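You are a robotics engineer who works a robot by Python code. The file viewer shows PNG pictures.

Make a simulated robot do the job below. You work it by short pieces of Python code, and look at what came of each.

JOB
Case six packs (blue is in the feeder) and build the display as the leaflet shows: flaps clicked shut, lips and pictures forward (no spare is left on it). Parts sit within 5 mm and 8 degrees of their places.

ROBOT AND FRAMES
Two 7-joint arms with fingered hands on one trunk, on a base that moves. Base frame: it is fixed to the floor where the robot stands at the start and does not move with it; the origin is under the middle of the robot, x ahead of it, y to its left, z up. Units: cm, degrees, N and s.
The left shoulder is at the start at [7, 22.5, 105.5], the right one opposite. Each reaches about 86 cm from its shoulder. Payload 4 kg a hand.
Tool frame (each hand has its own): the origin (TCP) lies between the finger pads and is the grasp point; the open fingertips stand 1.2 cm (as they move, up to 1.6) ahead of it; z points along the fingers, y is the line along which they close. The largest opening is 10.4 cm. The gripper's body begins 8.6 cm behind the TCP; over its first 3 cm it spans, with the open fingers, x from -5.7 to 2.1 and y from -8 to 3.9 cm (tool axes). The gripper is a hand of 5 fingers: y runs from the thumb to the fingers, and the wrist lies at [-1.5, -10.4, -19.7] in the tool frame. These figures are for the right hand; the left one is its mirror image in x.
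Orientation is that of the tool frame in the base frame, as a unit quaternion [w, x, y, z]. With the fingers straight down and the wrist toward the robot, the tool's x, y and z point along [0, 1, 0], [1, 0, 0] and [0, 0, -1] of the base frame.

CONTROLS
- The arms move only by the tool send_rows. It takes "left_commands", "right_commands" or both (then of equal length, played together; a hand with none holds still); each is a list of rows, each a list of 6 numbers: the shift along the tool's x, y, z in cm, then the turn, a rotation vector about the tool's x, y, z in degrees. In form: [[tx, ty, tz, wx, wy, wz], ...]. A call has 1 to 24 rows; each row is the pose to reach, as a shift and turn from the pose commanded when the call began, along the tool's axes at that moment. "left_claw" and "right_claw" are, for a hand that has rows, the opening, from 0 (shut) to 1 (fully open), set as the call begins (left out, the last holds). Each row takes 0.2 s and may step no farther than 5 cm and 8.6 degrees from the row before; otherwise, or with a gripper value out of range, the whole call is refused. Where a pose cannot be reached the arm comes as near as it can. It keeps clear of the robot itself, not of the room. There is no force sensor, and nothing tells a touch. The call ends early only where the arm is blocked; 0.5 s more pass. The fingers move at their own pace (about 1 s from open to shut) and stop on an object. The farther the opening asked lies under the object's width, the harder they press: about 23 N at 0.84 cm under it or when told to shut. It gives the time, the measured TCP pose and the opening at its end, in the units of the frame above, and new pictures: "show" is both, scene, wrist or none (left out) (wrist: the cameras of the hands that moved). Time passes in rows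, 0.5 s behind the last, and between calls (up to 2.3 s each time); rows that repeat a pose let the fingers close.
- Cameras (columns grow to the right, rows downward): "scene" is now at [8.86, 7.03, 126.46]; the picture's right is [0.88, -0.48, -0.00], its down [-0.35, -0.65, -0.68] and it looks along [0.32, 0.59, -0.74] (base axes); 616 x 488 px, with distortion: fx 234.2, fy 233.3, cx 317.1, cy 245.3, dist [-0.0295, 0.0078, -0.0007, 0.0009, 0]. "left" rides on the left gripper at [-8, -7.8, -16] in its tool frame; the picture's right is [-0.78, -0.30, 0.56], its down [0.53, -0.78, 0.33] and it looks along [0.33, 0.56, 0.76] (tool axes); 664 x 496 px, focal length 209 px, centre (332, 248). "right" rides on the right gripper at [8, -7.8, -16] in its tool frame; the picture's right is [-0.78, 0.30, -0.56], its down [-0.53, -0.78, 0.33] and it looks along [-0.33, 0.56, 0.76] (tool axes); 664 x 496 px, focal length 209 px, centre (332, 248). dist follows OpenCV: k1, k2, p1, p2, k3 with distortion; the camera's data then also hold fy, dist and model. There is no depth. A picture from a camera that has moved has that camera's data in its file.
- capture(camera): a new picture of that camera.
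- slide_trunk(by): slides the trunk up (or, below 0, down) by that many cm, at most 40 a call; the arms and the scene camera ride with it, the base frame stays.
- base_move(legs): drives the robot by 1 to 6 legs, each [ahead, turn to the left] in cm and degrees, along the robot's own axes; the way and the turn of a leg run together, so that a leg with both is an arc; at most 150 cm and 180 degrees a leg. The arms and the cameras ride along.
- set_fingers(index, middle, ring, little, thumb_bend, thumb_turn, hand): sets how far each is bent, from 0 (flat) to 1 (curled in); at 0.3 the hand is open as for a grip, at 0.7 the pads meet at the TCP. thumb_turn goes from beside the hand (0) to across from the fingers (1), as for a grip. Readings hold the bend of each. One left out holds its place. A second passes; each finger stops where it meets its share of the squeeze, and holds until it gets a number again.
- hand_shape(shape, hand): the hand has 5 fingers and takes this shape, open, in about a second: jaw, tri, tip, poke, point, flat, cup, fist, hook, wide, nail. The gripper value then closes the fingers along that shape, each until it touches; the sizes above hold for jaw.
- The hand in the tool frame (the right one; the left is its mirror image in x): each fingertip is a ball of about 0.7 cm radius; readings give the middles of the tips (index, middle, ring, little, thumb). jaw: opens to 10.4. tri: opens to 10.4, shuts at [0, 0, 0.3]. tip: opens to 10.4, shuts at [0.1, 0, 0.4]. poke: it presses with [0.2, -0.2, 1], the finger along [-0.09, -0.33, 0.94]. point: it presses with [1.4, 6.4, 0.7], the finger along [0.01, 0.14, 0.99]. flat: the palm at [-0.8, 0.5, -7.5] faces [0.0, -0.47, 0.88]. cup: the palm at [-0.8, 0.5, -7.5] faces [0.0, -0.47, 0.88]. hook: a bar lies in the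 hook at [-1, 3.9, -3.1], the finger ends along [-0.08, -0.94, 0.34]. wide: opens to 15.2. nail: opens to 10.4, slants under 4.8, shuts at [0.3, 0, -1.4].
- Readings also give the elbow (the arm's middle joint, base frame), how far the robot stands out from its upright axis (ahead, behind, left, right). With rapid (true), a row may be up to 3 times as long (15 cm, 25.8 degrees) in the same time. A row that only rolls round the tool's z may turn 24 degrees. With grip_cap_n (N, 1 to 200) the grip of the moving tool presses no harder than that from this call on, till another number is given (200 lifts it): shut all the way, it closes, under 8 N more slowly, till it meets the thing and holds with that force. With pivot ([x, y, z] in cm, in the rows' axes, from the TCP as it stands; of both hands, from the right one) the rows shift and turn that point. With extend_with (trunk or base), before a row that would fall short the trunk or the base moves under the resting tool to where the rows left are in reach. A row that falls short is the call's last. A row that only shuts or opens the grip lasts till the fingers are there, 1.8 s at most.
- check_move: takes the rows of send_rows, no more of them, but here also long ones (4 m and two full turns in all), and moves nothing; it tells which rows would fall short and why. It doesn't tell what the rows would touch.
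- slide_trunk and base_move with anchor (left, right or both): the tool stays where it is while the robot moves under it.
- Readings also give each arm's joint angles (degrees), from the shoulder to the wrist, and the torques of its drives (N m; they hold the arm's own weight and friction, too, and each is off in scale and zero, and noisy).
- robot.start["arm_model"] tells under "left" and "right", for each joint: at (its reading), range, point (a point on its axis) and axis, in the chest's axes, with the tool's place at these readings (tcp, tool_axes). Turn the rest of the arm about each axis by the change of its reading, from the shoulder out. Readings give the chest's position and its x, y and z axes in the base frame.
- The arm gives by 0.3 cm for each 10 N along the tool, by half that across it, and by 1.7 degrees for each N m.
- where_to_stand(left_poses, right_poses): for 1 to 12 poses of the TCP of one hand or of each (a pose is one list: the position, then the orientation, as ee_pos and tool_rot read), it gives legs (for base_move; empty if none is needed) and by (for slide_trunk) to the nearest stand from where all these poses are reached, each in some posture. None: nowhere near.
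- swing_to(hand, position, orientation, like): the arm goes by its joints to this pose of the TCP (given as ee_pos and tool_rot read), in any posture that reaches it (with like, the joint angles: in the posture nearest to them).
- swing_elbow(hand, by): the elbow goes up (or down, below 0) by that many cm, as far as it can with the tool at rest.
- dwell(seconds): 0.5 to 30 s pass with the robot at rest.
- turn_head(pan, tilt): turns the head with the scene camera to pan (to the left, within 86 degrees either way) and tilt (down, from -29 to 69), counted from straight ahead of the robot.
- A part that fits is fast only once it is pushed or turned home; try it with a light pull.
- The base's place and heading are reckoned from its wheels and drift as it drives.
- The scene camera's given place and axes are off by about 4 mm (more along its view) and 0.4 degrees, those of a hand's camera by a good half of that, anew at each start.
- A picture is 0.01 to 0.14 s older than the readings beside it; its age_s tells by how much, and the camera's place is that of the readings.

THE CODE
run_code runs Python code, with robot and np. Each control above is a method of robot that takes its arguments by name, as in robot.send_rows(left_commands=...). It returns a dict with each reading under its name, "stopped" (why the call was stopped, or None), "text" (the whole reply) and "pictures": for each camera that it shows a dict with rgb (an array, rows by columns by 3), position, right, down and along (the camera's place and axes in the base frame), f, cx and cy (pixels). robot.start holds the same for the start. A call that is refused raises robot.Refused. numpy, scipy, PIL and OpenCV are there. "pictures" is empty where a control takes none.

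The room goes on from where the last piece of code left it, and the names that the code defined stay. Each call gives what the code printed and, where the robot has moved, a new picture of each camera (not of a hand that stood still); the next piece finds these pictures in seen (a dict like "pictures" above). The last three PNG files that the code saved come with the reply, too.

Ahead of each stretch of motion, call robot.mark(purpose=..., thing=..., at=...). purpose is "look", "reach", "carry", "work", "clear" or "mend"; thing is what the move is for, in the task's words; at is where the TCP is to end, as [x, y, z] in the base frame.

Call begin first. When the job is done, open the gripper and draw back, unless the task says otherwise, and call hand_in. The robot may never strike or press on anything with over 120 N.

Request:
begin()

```text
The code runs in /workdir/runs/start0.
time: 0.0
left_ee_pos: [33.01, 48.98, 97.41]
left_tool_rot: [-0.001, 0.707, 0.707, 0.0]
left_finger_gap: 10.38
left_shape: jaw
left_bend: [0.3, 0.3, 0.3, 0.3, 0.3, 0.97]
left_fingertips: [[-0.65, 5.86, 0.29], [1.11, 5.94, 0.4], [2.75, 5.96, 0.04], [4.3, 5.73, -1.87], [0.0, -5.88, 0.19]]
left_joint angles: [-14.4, 62.2, 65.3, 123.1, 81.0, -107.8, 7.7]
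left_joint torques: [4.19, 13.0, 4.83, -0.3, -0.17, 0.55, 0.01]
left_elbow: [4.65, 52.29, 92.1]
right_ee_pos: [54.69, -34.65, 108.16]
right_tool_rot: [0.0, 0.708, 0.707, 0.0]
right_finger_gap: 10.38
right_shape: jaw
right_bend: [0.3, 0.3, 0.3, 0.3, 0.3, 0.97]
right_fingertips: [[0.62, 5.87, 0.26], [-1.05, 5.86, 0.37], [-2.8, 5.94, -0.03], [-4.25, 5.73, -1.91], [0.05, -5.96, 0.26]]
right_joint angles: [100.4, 61.7, -62.5, 96.8, -101.8, 95.0, -148.4]
right_joint torques: [11.73, -1.25, 6.62, -0.5, -0.36, -0.49, 0.07]
right_elbow: [23.77, -50.79, 109.65]
trunk travel left (down, up): [-55.0, 39.0]
robot x, y, heading: [0.01, -0.04, -0.0]
stands out: [62.3, 27.0, 59.1, 58.2]
chest position: [0.01, -0.15, 105.44]
chest axes: [[1.0, 0.0, -0.0001], [0.0, 1.0, -0.0001], [0.0001, 0.0001, 1.0]]
head pan, tilt: [61.3, 47.5]
at 0 s; pictures: scene, right, left
```

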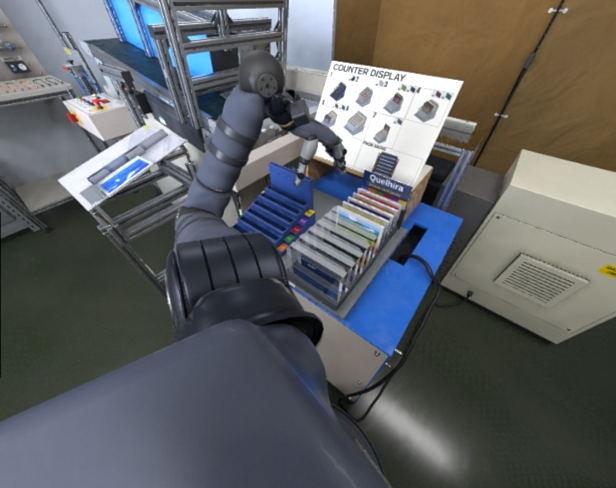

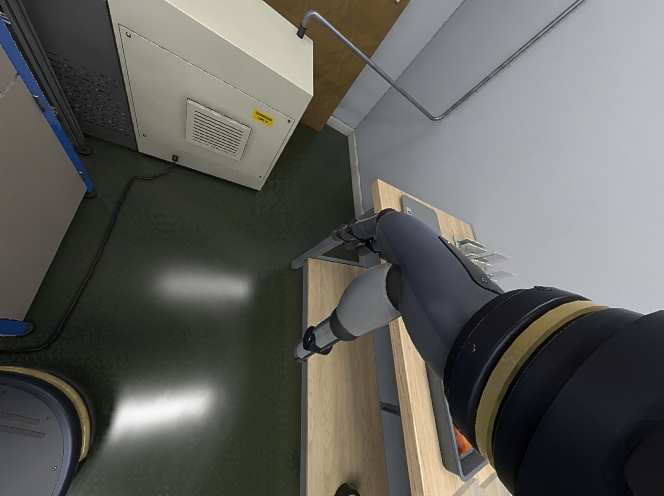

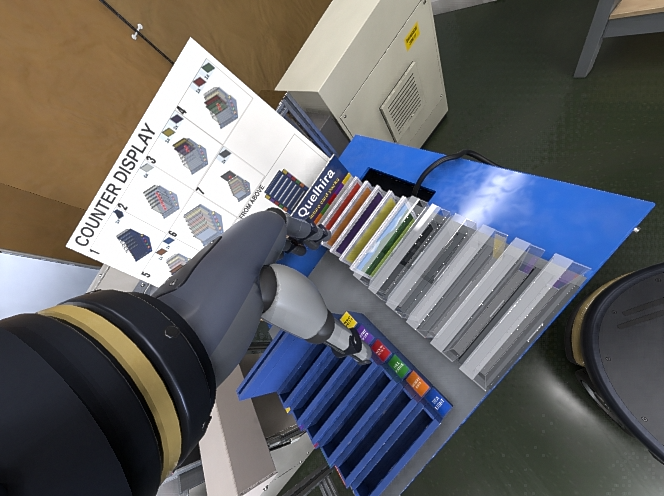

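```python
import cv2, os
from PIL import Image
print(os.getcwd())
print(robot.start.keys())
for k,v in robot.start['pictures'].items():
    print(k,{a:b for a,b in v.items() if a!='rgb'}, v['rgb'].shape)
print(robot.start['arm_model'])
def crop(p,x0,y0,x1,y1,s,name):
    im=p['rgb'] if isinstance(p,dict) else p
    c=Image.fromarray(np.asarray(im).astype(np.uint8)).crop((x0,y0,x1,y1)).resize((int((x1-x0)*s),int((y1-y0)*s)),Image.LANCZOS)
    c.save(name)
P=robot.start['pictures']
crop(P['scene'],200,40,480,330,4,'a.png')
crop(P['left'],50,20,360,300,4,'b.png')
crop(P['left'],230,140,660,496,3,'c.png')
```

```text
/workdir/runs/start0
dict_keys(['stopped', 'text', 'time', 'left_ee_pos', 'left_tool_rot', 'left_finger_gap', 'left_shape', 'left_bend', 'left_fingertips', 'left_joint angles', 'left_joint torques', 'left_elbow', 'right_ee_pos', 'right_tool_rot', 'right_finger_gap', 'right_shape', 'right_bend', 'right_fingertips', 'right_joint angles', 'right_joint torques', 'right_elbow', 'trunk travel left (down, up)', 'robot x, y, heading', 'stands out', 'chest position', 'chest axes', 'head pan, tilt', 'pictures', 'arm_model'])
scene {'position': array([  8.86,   7.03, 126.46]), 'right': array([ 8.770e-01, -4.806e-01, -1.000e-04]), 'down': array([-0.3543, -0.6464, -0.6758]), 'along': array([ 0.3247,  0.5927, -0.7371]), 'f': 234.2, 'cx': 317.1, 'cy': 245.3, 'fy': 233.3, 'dist': array([-0.0295,  0.0078, -0.0007,  0.0009,  0.    ]), 'model': 'radial', 'age_s': 0.049} (488, 616, 3)
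right {'position': array([ 46.94, -26.66, 124.19]), 'right': array([ 0.2949, -0.7766,  0.5568]), 'down': array([-0.7774, -0.5337, -0.3327]), 'along': array([ 0.5555, -0.3347, -0.7612]), 'f': 209.2, 'cx': 332.0, 'cy': 248.0, 'age_s': 0.051} (496, 664, 3)
left {'position': array([ 25.13,  41.09, 113.13]), 'right': array([-0.2959, -0.7757, -0.5575]), 'down': array([-0.7768,  0.535 , -0.3322]), 'along': array([ 0.5561,  0.3348, -0.7607]), 'f': 209.2, 'cx': 332.0, 'cy': 248.0, 'age_s': 0.025} (496, 664, 3)
{'left': {'at': [-14.39, 62.16, 65.31, 123.08, 81.03, -107.8, 7.69], 'range': [[-66.0, 170.0], [-23.0, 147.0], [-147.0, 147.0], [2.0, 144.0], [-164.0, 164.0], [-115.0, 115.0], [-172.0, 172.0]], 'point': [[6.99, 15.49, 0.01], [6.99, 22.49, 0.01], [5.84, 31.25, -4.47], [4.37, 52.53, -13.57], [10.48, 53.21, -5.53], [22.49, 50.53, 11.59], [25.8, 50.53, 7.19]], 'axis': [[0.0, -1.0, -0.0001], [0.9687, 0.0, -0.2483], [0.116, -0.8843, 0.4523], [0.7884, -0.195, -0.5835], [-0.5695, 0.1272, -0.8121], [-0.1068, -0.991, -0.0803], [-0.6019, 0.0001, 0.7986]], 'slides': [False, False, False, False, False, False, False], 'tcp': [32.94, 49.02, -8.14], 'tool_axes': [[0.0, 1.0, -0.0002], [1.0, 0.0, 0.0], [0.0, -0.0002, -1.0]]}, 'right': {'at': [100.42, 61.72, -62.51, 96.8, -101.75, 95.05, -148.36], 'range': [[-66.0, 170.0], [-23.0, 147.0], [-147.0, 147.0], [2.0, 144.0], [-164.0, 164.0], [-115.0, 115.0], [-172.0, 172.0]], 'point': [[6.99, -15.51, 0.01], [6.99, -22.51, 0.01], [11.6, -31.22, 0.85], [23.73, -50.73, 4.03], [31.02, -47.2, 10.1], [44.19, -36.21, 22.35], [47.5, -36.21, 17.96]], 'axis': [[0.0, -1.0, -0.0001], [0.181, 0.0001, -0.9835], [0.4659, -0.8807, 0.0857], [-0.5604, -0.2188, 0.7988], [0.6247, 0.5215, 0.5811], [-0.4182, 0.852, -0.315], [0.6019, 0.0002, -0.7986]], 'slides': [False,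 False, False, False, False, False, False], 'tcp': [54.64, -34.7, 2.63], 'tool_axes': [[0.0009, 1.0, 0.0008], [1.0, -0.0009, 0.0001], [0.0001, 0.0008, -1.0]]}}
at 0 s; pictures: a.png, b.png, c.png
```

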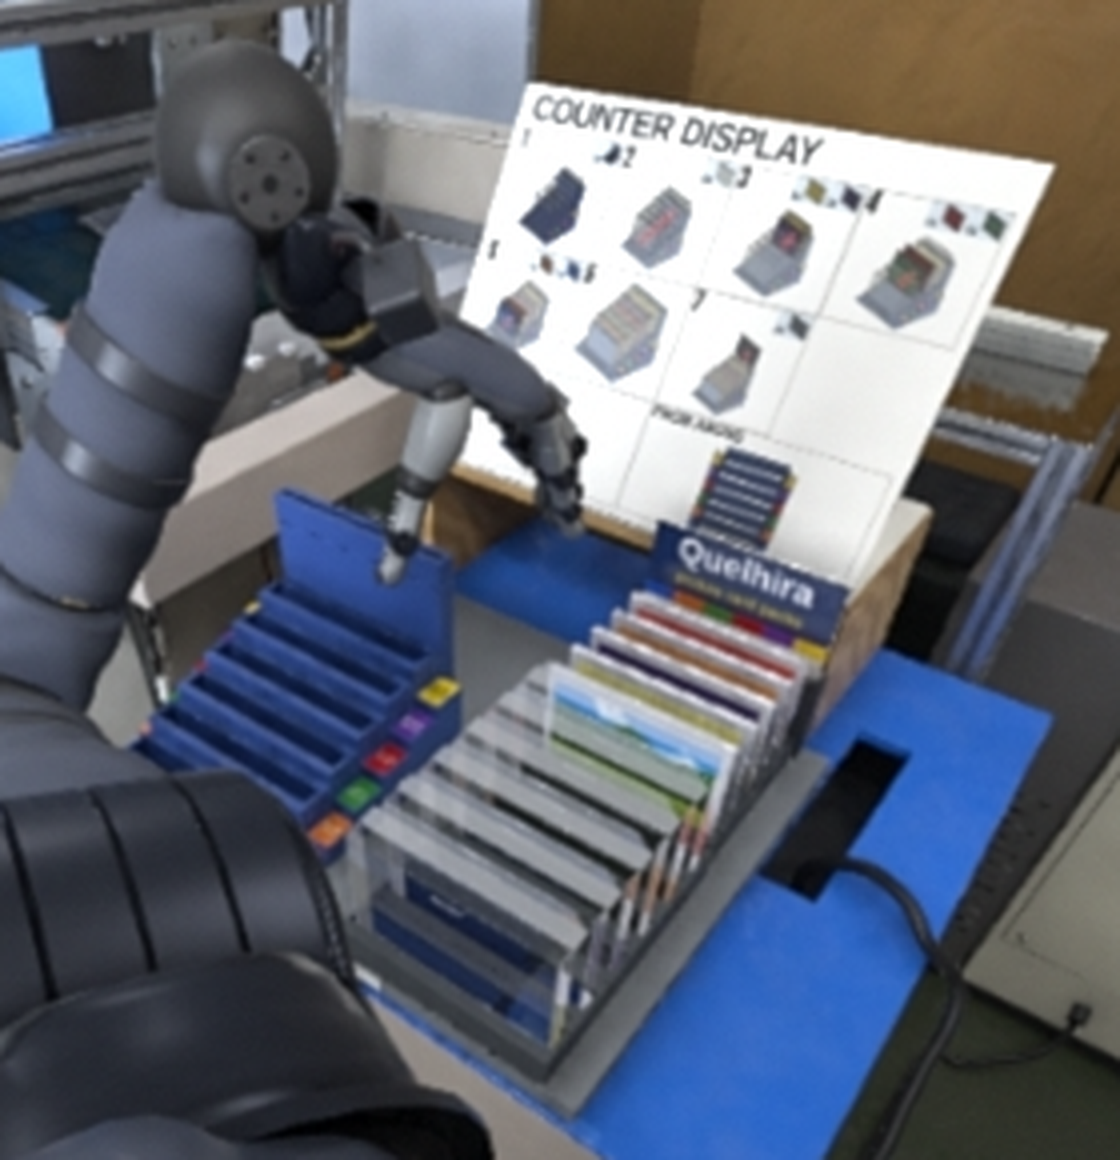

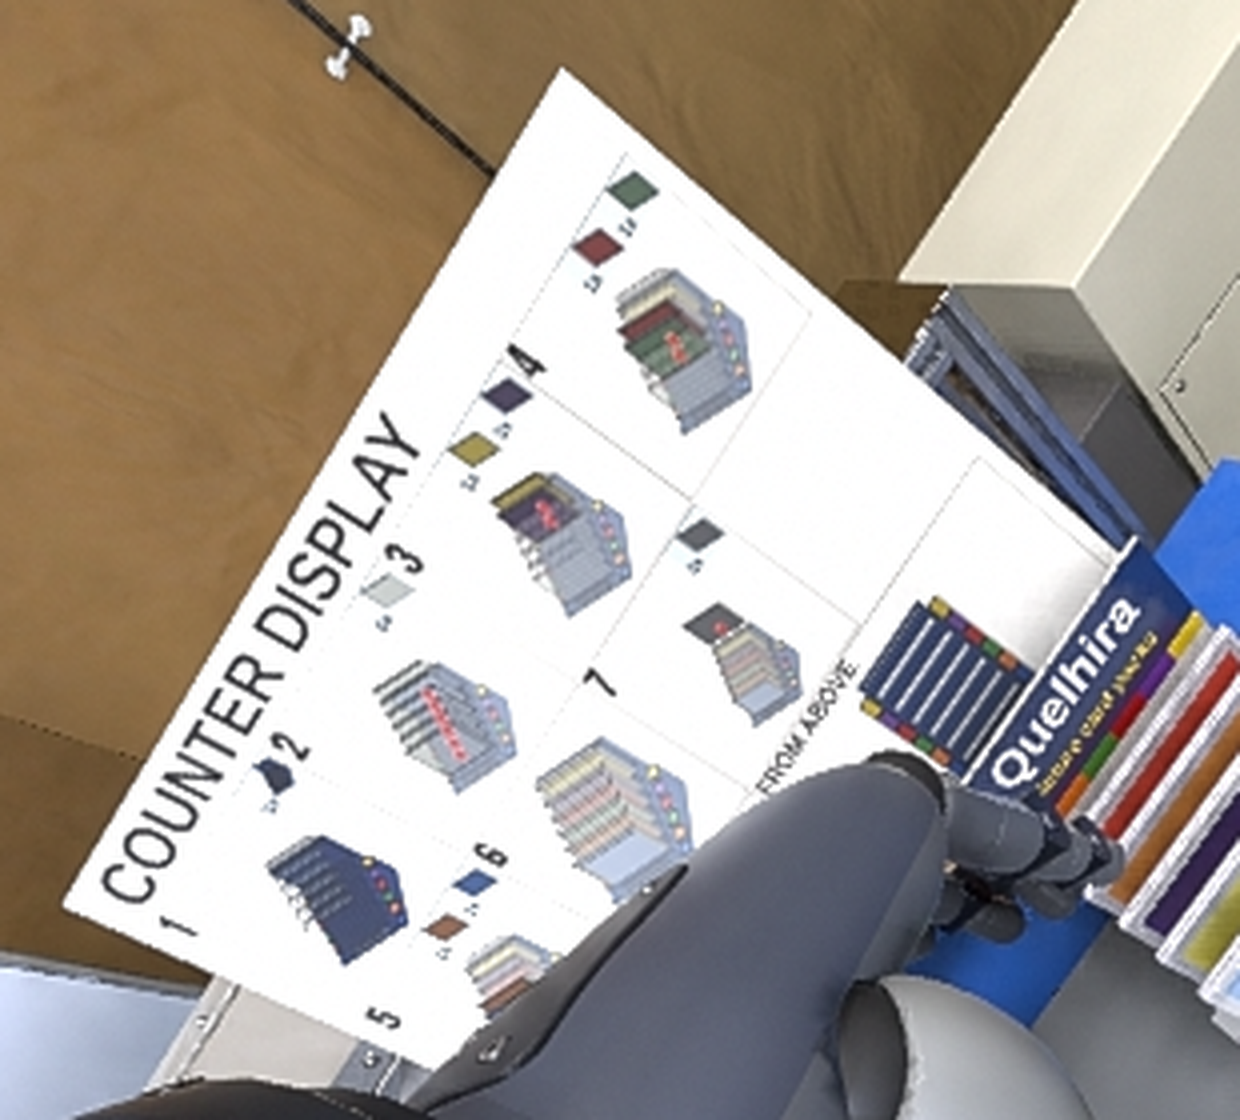

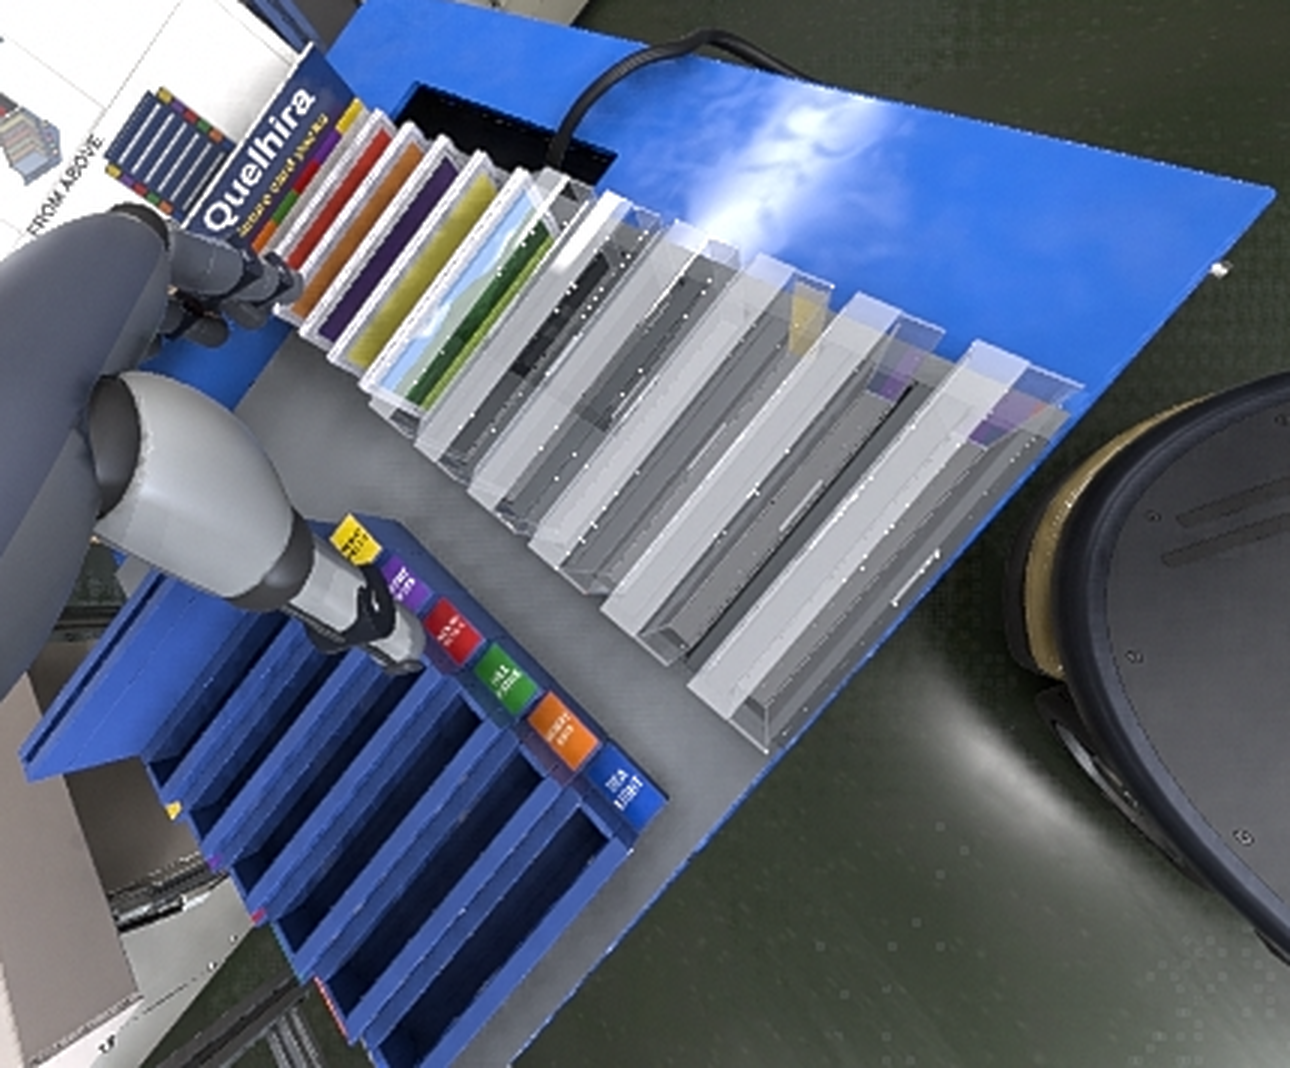

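```python
from scipy.spatial.transform import Rotation as Rot
np.set_printoptions(precision=2,suppress=True,linewidth=160)
def camR(p): return np.array([p['right'],p['down'],p['along']],float).T
def Kof(p): return np.array([[p['f'],0,p['cx']],[0,p.get('fy',p['f']),p['cy']],[0,0,1]],float)
def ray(p,u,v):
    d=np.array(p.get('dist',np.zeros(5)),float)
    xy=cv2.undistortPoints(np.array([[[u,v]]],float),Kof(p),d)[0,0]
    r=camR(p)@np.array([xy[0],xy[1],1.]); return np.array(p['position'],float), r/np.linalg.norm(r)
def proj(p,X):
    X=np.atleast_2d(np.array(X,float)); c=(X-p['position'])@np.linalg.inv(camR(p)).T
    d=np.array(p.get('dist',np.zeros(5)),float)
    uv,_=cv2.projectPoints(c,np.zeros(3),np.zeros(3),Kof(p),d); return uv[:,0,:]
def tri(*obs):
    A=np.zeros((3,3));b=np.zeros(3);L=[]
    for p,u,v in obs:
        o,r=ray(p,u,v);M=np.eye(3)-np.outer(r,r);A+=M;b+=M@o;L.append((o,M))
    X=np.linalg.solve(A,b); return X,[round(float(np.linalg.norm(M@(X-o))),2) for o,M in L]
def onz(p,u,v,z):
    o,r=ray(p,u,v); return o+r*(z-o[2])/r[2]
def onplane(p,u,v,n,d):
    o,r=ray(p,u,v); n=np.array(n,float); return o+r*(d-n@o)/(n@r)
S0=P['scene'];L0=P['left']
def sA(x,y): return (S0,200+x/4-.5,40+y/4-.5)
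def lB(x,y): return (L0,50+x/4-.5,20+y/4-.5)
def lC(x,y): return (L0,230+x/3-.5,140+y/3-.5)
print('leaf TL',tri(sA(527,84),lB(63,905)))
print('leaf TR',tri(sA(1054,165),lB(561,67)))
print('table far right',tri(sA(1051,714),(L0,356,135)))
print('header TR',tri(sA(850,590),lB(1135,540)))
print('yellow tab',tri(sA(438,691),lC(354,541)))
print('orange tab',tri(sA(328,830),lC(563,733)))
print('back TL',tri(sA(277,492),lC(22,755)))
print('green TL',tri(sA(549,665),lC(362,385)))
print('green TR',tri(sA(738,750),lC(525,170)))
print('case1 flap R',tri(sA(583,935),lC(975,342)))
print('table near right',tri((S0,389,355),(L0,654,203)))
crop(S0,0,60,260,320,4,'a.png')
```

```text
leaf TL (array([ 59.63,  89.67, 111.53]), [0.2, 0.2])
leaf TR (array([ 76.17,  51.67, 111.57]), [0.07, 0.07])
table far right (array([86.49, 38.26, 70.88]), [0.18, 0.18])
header TR (array([60.87, 44.7 , 88.45]), [0.23, 0.23])
yellow tab (array([34.49, 58.14, 79.57]), [0.46, 0.46])
orange tab (array([22.5 , 53.14, 74.37]), [0.48, 0.48])
back TL (array([30.45, 79.39, 87.02]), [0.63, 0.63])
green TL (array([40.47, 52.1 , 84.13]), [0.38, 0.38])
green TR (array([46.94, 38.85, 83.49]), [0.13, 0.13])
case1 flap R (array([29.56, 30.92, 83.61]), [0.38, 0.38])
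table near right (array([32.13, 14.23, 70.12]), [0.46, 0.46])
at 0 s; pictures: a.png
```

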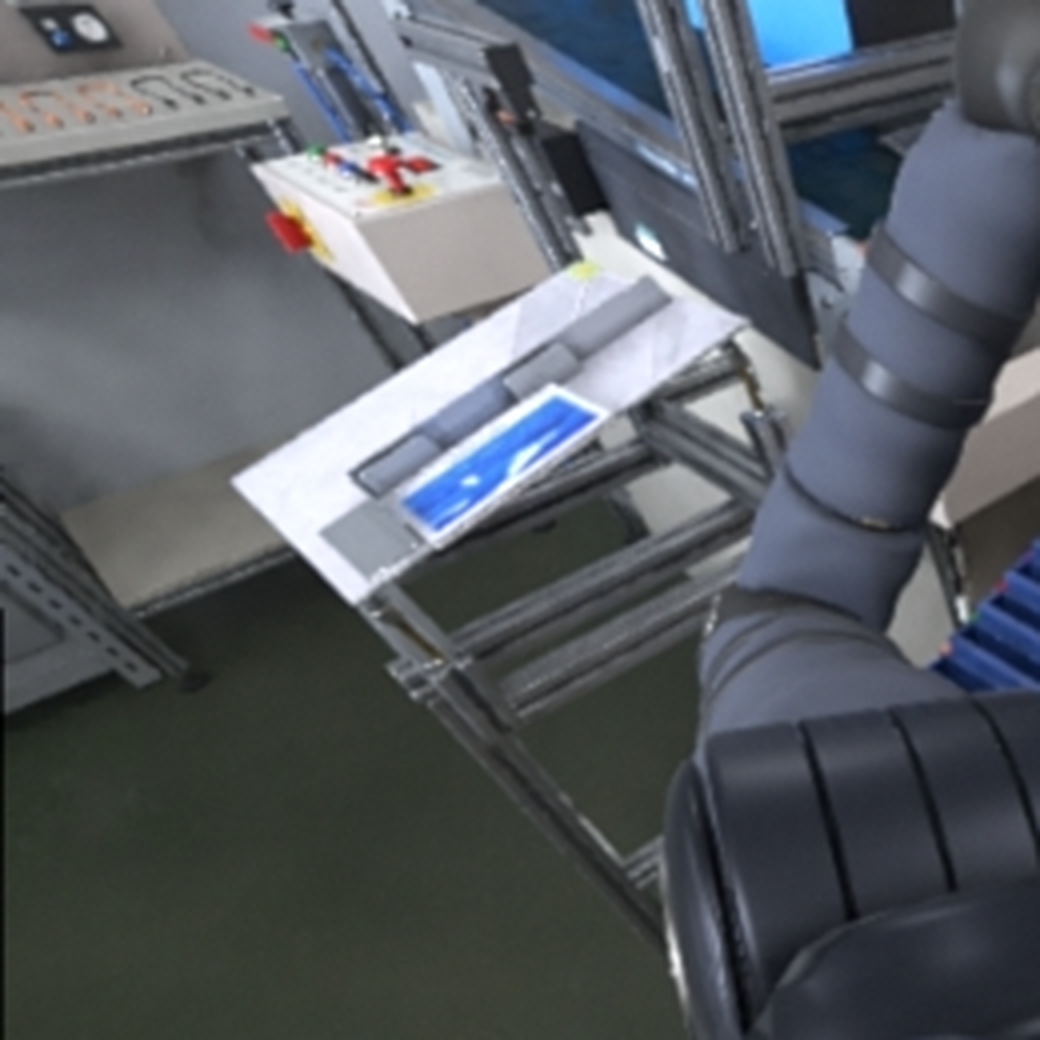

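```python
robot.mark(purpose="look",thing="feeder and free floor",at=[33,49,97.4])
r=robot.turn_head(pan=86,tilt=35)
S1=r['pictures']['scene']
print(r['text'])
crop(S1,0,0,616,488,2,'a.png')
```

```text
time: 1.3
left_ee_pos: [33.01, 48.98, 97.4]
left_tool_rot: [-0.001, 0.707, 0.707, 0.0]
left_finger_gap: 10.38
left_shape: jaw
left_bend: [0.3, 0.3, 0.3, 0.3, 0.3, 0.97]
left_fingertips: [[-0.65, 5.86, 0.29], [1.11, 5.94, 0.4], [2.75, 5.96, 0.04], [4.3, 5.73, -1.87], [0.0, -5.88, 0.19]]
left_joint angles: [-14.4, 62.2, 65.3, 123.1, 81.0, -107.8, 7.7]
left_joint torques: [4.72, 13.33, 5.02, 0.09, -0.11, 0.54, -0.01]
left_elbow: [4.65, 52.29, 92.1]
right_ee_pos: [54.69, -34.65, 108.16]
right_tool_rot: [0.0, 0.708, 0.707, 0.0]
right_finger_gap: 10.38
right_shape: jaw
right_bend: [0.3, 0.3, 0.3, 0.3, 0.3, 0.97]
right_fingertips: [[0.62, 5.87, 0.26], [-1.05, 5.86, 0.37], [-2.8, 5.94, -0.03], [-4.25, 5.73, -1.91], [0.05, -5.96, 0.26]]
right_joint angles: [100.4, 61.7, -62.5, 96.8, -101.7, 95.0, -148.4]
right_joint torques: [11.66, -1.25, 6.66, -0.49, -0.36, -0.47, 0.08]
right_elbow: [23.77, -50.79, 109.65]
trunk travel left (down, up): [-55.0, 39.0]
robot x, y, heading: [0.01, -0.04, -0.0]
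stands out: [62.3, 27.0, 59.1, 58.2]
chest position: [0.01, -0.15, 105.44]
chest axes: [[1.0, 0.0, -0.0001], [0.0, 1.0, -0.0001], [0.0001, 0.0001, 1.0]]
head pan, tilt: [85.9, 35.1]
at 1 s; pictures: scene, a.png
```

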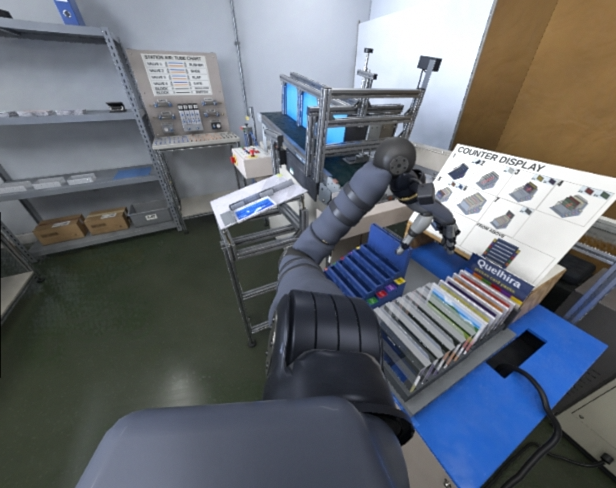

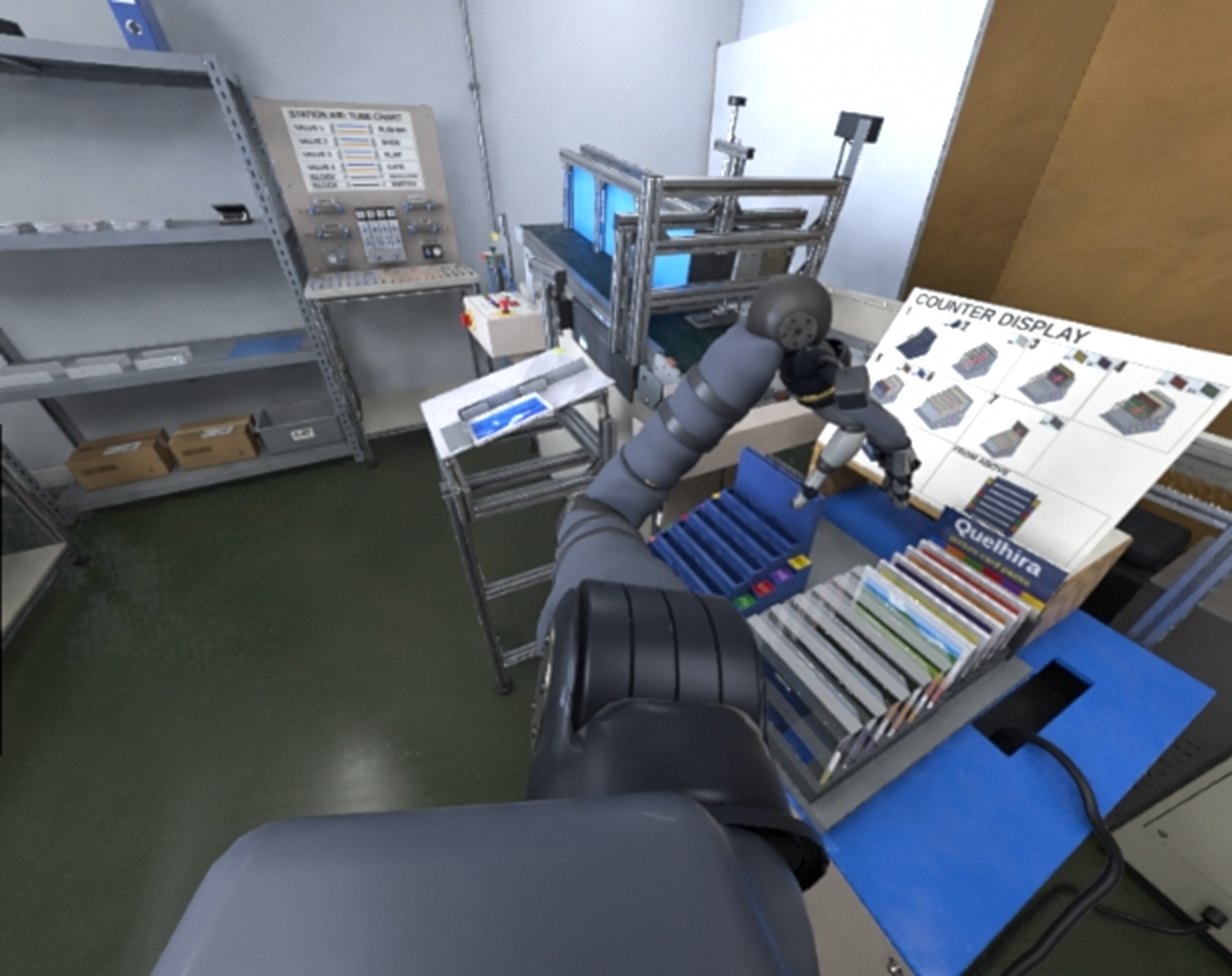

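```python
th=np.radians(23.5)
def T(X): 
    X=np.array(X,float); return np.array([X[0]*np.cos(th)+X[1]*np.sin(th),-X[0]*np.sin(th)+X[1]*np.cos(th),X[2]])
print(S1['position'])
print('feeder leg',onz(S1,252,345,0),T(onz(S1,252,345,0)))
for z in (80,85,90):
    print(z,'feeder near R',T(onz(S1,220,229,z)),'near L',T(onz(S1,210,202,z)),'blue',T(onz(S1,255,208,z)))
print('shelf',T(onz(S1,180,230,0)),T(onz(S1,38,281,0)),T(onz(S1,0,325,15)))
for n,x in dict(leafTL=[59.63,89.67,111.5],leafTR=[76.17,51.67,111.57],tfr=[86.49,38.26,70.88],hdr=[60.87,44.7,88.45],yt=[34.49,58.14,79.57],ot=[22.5,53.14,74.37],back=[30.45,79.39,87.02],gTL=[40.47,52.1,84.13],gTR=[46.94,38.85,83.49],c1=[29.56,30.92,83.61],tnr=[32.13,14.23,70.12]).items(): print(n,T(x))
R0=P['right']
print('wood table',T(onz(R0,293,266,0)),T(onz(R0,377,180,75)),T(onz(R0,432,496,75)), 'cabinet',T(onz(R0,261,190,0)),T(onz(R0,138,151,0)))
print(onz(R0,293,266,0),onz(R0,377,180,75),onz(R0,432,496,75))
print('base edge',onz(R0,92,420,20),onz(R0,92,420,30))
crop(S1,200,160,320,250,9,'a.png')
```

```text
[  5.65   8.89 128.3 ]
feeder leg [-27.43  90.42   0.  ] [10.9  93.86  0.  ]
80 feeder near R [11.35 95.03 80.  ] near L [ 11.06 124.35  80.  ] blue [ 28.99 107.24  80.  ]
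85 feeder near R [11.08 85.8  85.  ] near L [ 10.82 112.08  85.  ] blue [26.89 96.75 85.  ]
90 feeder near R [10.81 76.58 90.  ] near L [10.57 99.82 90.  ] blue [24.79 86.26 90.  ]
shelf [-22.79 260.57   0.  ] [-128.32  227.      0.  ] [-116.44  162.32   15.  ]
leafTL [ 90.44  58.46 111.5 ]
leafTR [ 90.46  17.01 111.57]
tfr [94.57  0.6  70.88]
hdr [73.65 16.72 88.45]
yt [54.81 39.57 79.57]
ot [41.82 39.76 74.37]
back [59.58 60.66 87.02]
gTL [57.89 31.64 84.13]
gTR [58.54 16.91 83.49]
c1 [39.44 16.57 83.61]
tnr [35.14  0.24 70.12]
wood table [ 74.61 -97.25   0.  ] [  94.07 -102.99   75.  ] [  -8.52 -106.09   75.  ] cabinet [125.92 -71.69   0.  ] [125.46  -7.32   0.  ]
[107.2  -59.44   0.  ] [127.34 -56.94  75.  ] [  34.49 -100.69   75.  ]
base edge [ 20.67 -19.35  20.  ] [ 23.19 -20.05  30.  ]
at 1 s; pictures: a.png
```

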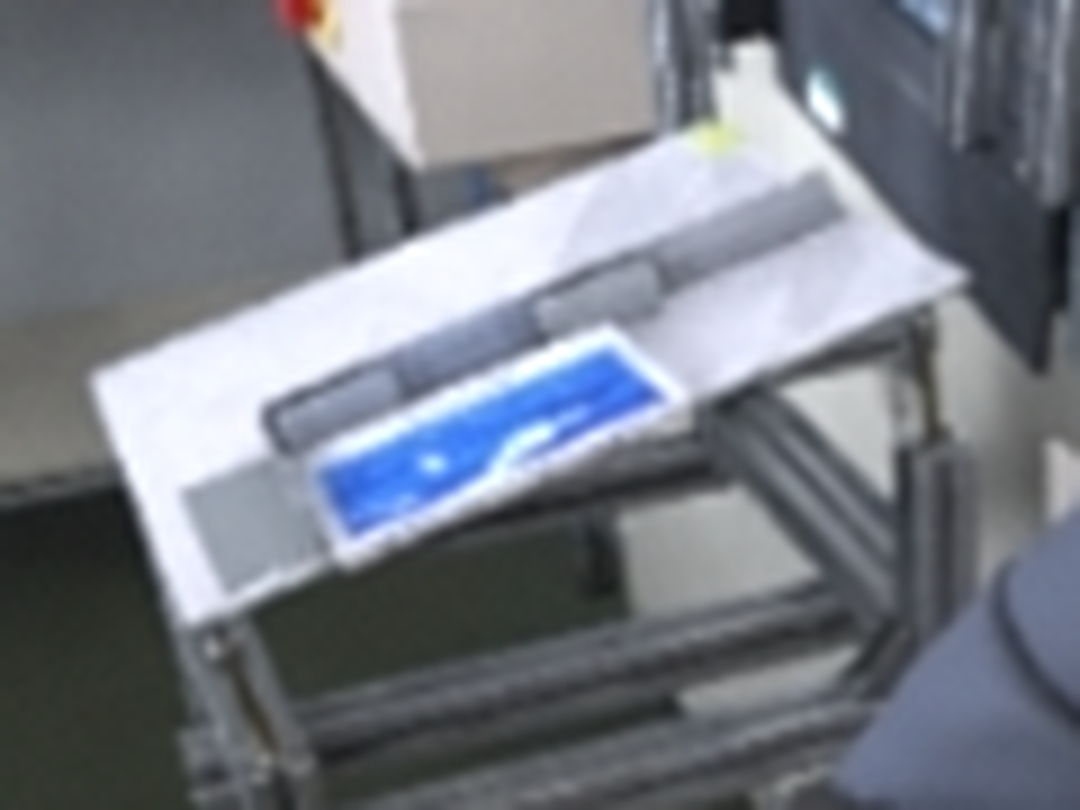

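```python
def avg(cam,n=6):
    ps=[robot.capture(camera=cam) for _ in range(n)]
    ps=[p['pictures'][cam] for p in ps]
    q=dict(ps[-1]); q['rgb']=np.mean([p['rgb'].astype(float) for p in ps],0).round().astype(np.uint8); return q
L1=avg('left')
crop(L1,420,220,610,400,7,'a.png')
crop(L1,310,160,470,330,8,'b.png')
crop(L1,230,290,470,496,5,'c.png')
```

```text
at 1 s; pictures: a.png, b.png, c.png
```

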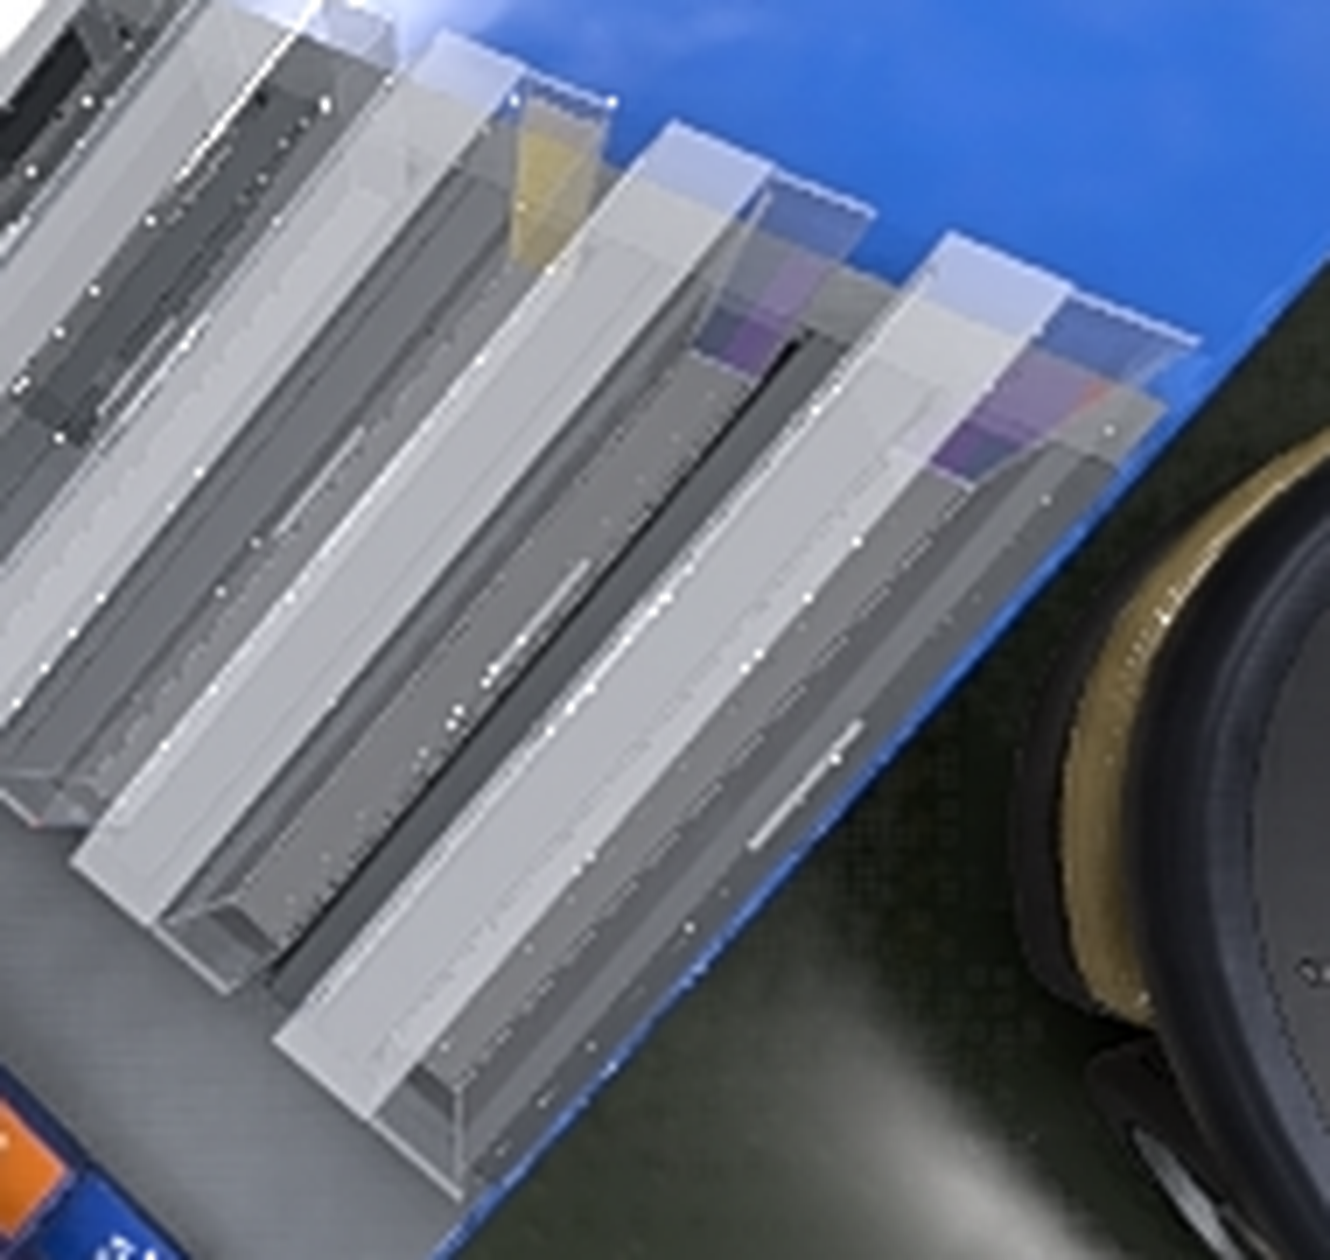

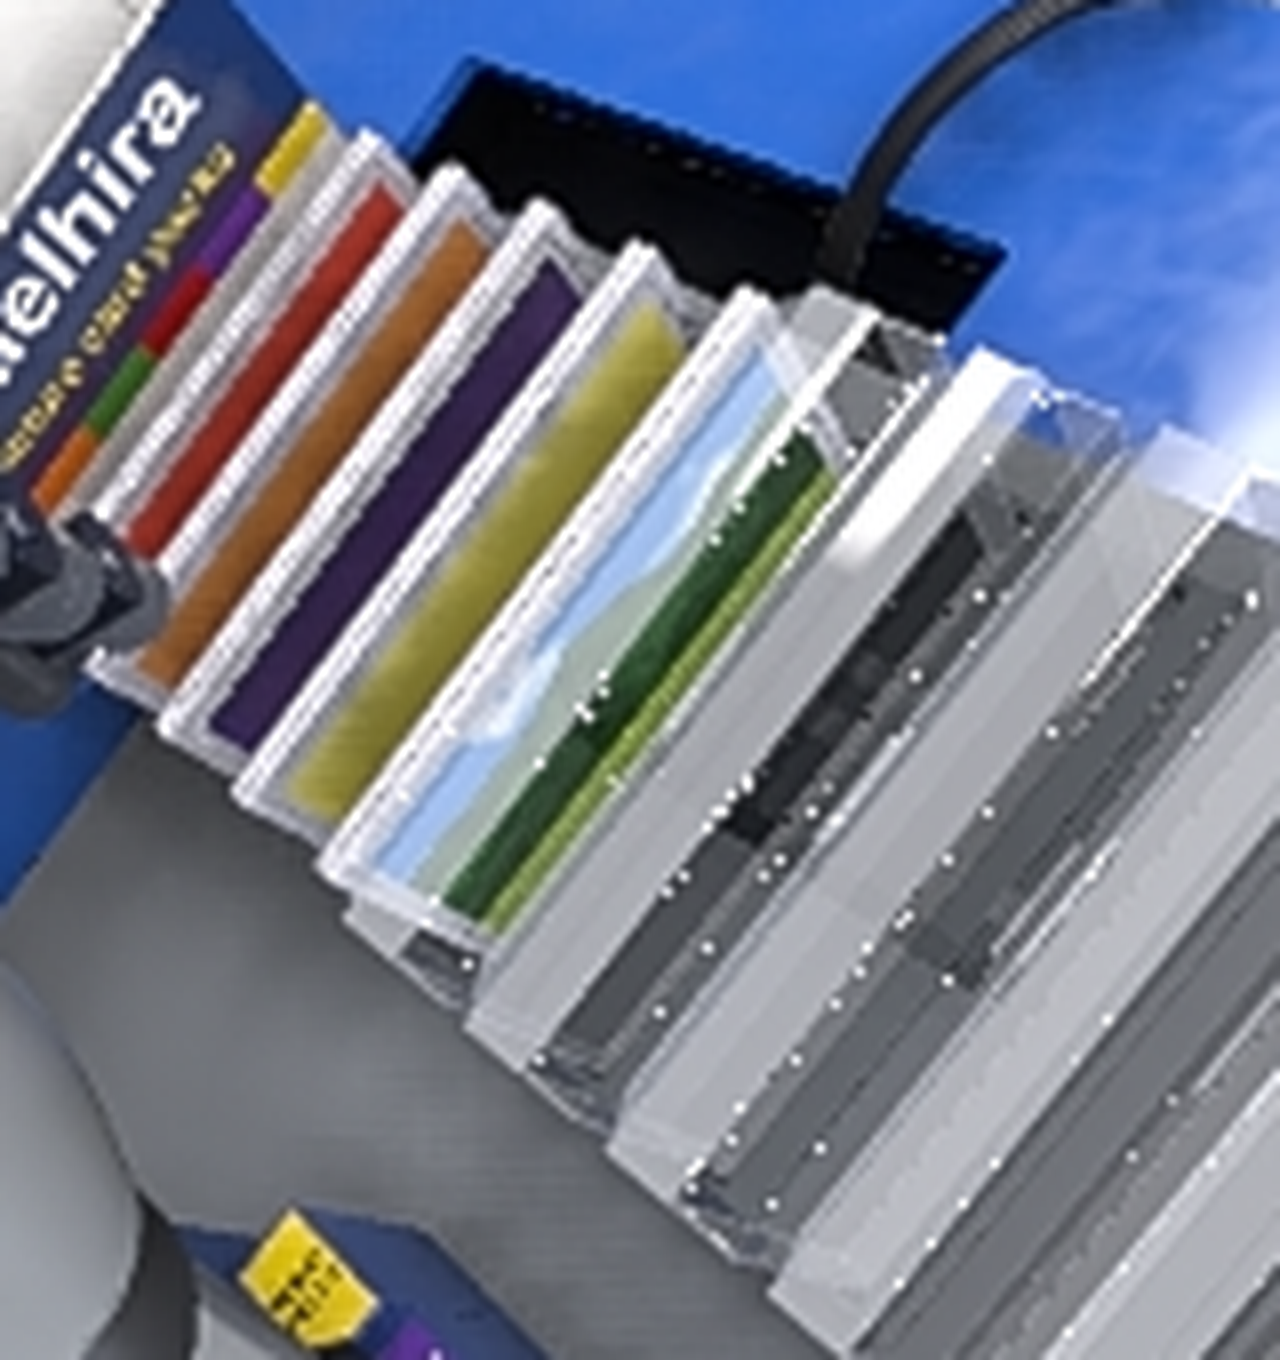

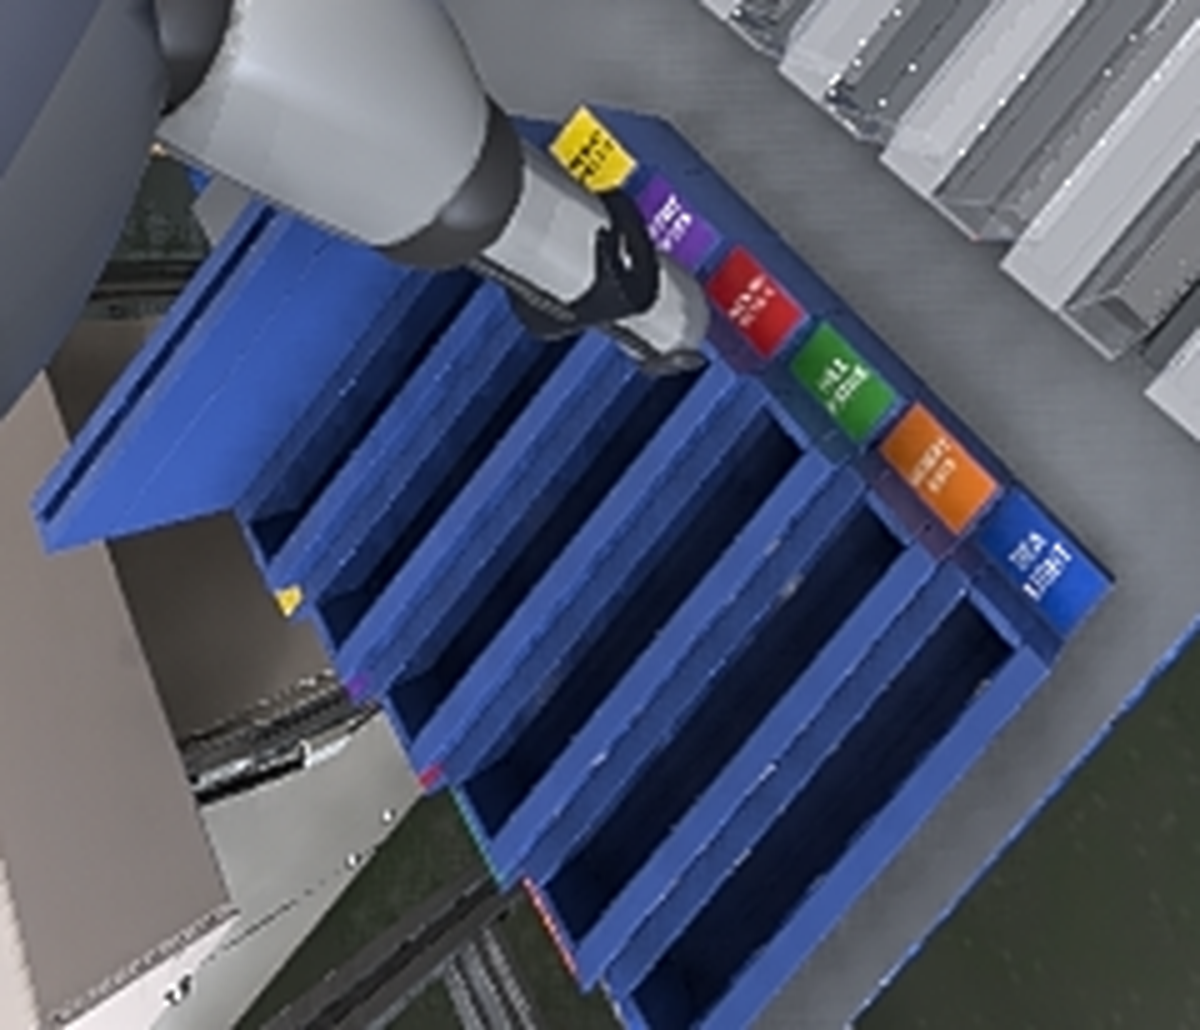

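```python
S1a=avg('scene')
crop(S1a,365,265,505,415,8,'a.png')
def Ti(U):
    U=np.array(U,float); c,s=np.cos(th),np.sin(th)
    return np.stack([U[...,0]*c-U[...,1]*s,U[...,0]*s+U[...,1]*c,U[...,2]],-1)
def rect(p,o,ex,ey,w,h,ppc,name=None,interp=cv2.INTER_CUBIC):
    o,ex,ey=[np.array(a,float) for a in (o,ex,ey)]
    xs,ys=np.meshgrid(np.arange(int(w*ppc))/ppc,np.arange(int(h*ppc))/ppc)
    X=o+xs[...,None]*ex+ys[...,None]*ey
    c=(X.reshape(-1,3)-p['position'])@np.linalg.inv(camR(p)).T
    x=c[:,0]/c[:,2];y=c[:,1]/c[:,2]
    d=np.array(p.get('dist',np.zeros(5)),float); r2=x*x+y*y
    k=1+d[0]*r2+d[1]*r2*r2+d[4]*r2**3
    xd=x*k+2*d[2]*x*y+d[3]*(r2+2*x*x); yd=y*k+d[2]*(r2+2*y*y)+2*d[3]*x*y
    u=p['f']*xd+p['cx'];v=p.get('fy',p['f'])*yd+p['cy']; u[c[:,2]<0]=-10
    im=cv2.remap(np.asarray(p['rgb']).astype(np.uint8),u.reshape(xs.shape).astype(np.float32),v.reshape(xs.shape).astype(np.float32),interp)
    if name: Image.fromarray(im).save(name)
    return im
X=tri(sA(650,407),lB(760,792)); print(X,T(X[0]))
TL=np.array([59.63,89.67,111.53]);TR=np.array([76.17,51.67,111.57])
ex=(TR-TL)/np.linalg.norm(TR-TL); ey=X[0]-TL; ey-=ex*(ey@ex); ey/=np.linalg.norm(ey); print(ey)
rect(L1,TL,ex,ey,42,33,32,'b.png'); rect(S1a,TL,ex,ey,42,33,32,'c.png');
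```

```text
(array([56.31, 64.47, 94.94]), [0.04, 0.04]) [77.34 36.67 94.94]
[-0.57 -0.25 -0.79]
at 1 s; pictures: a.png, b.png, c.png
```

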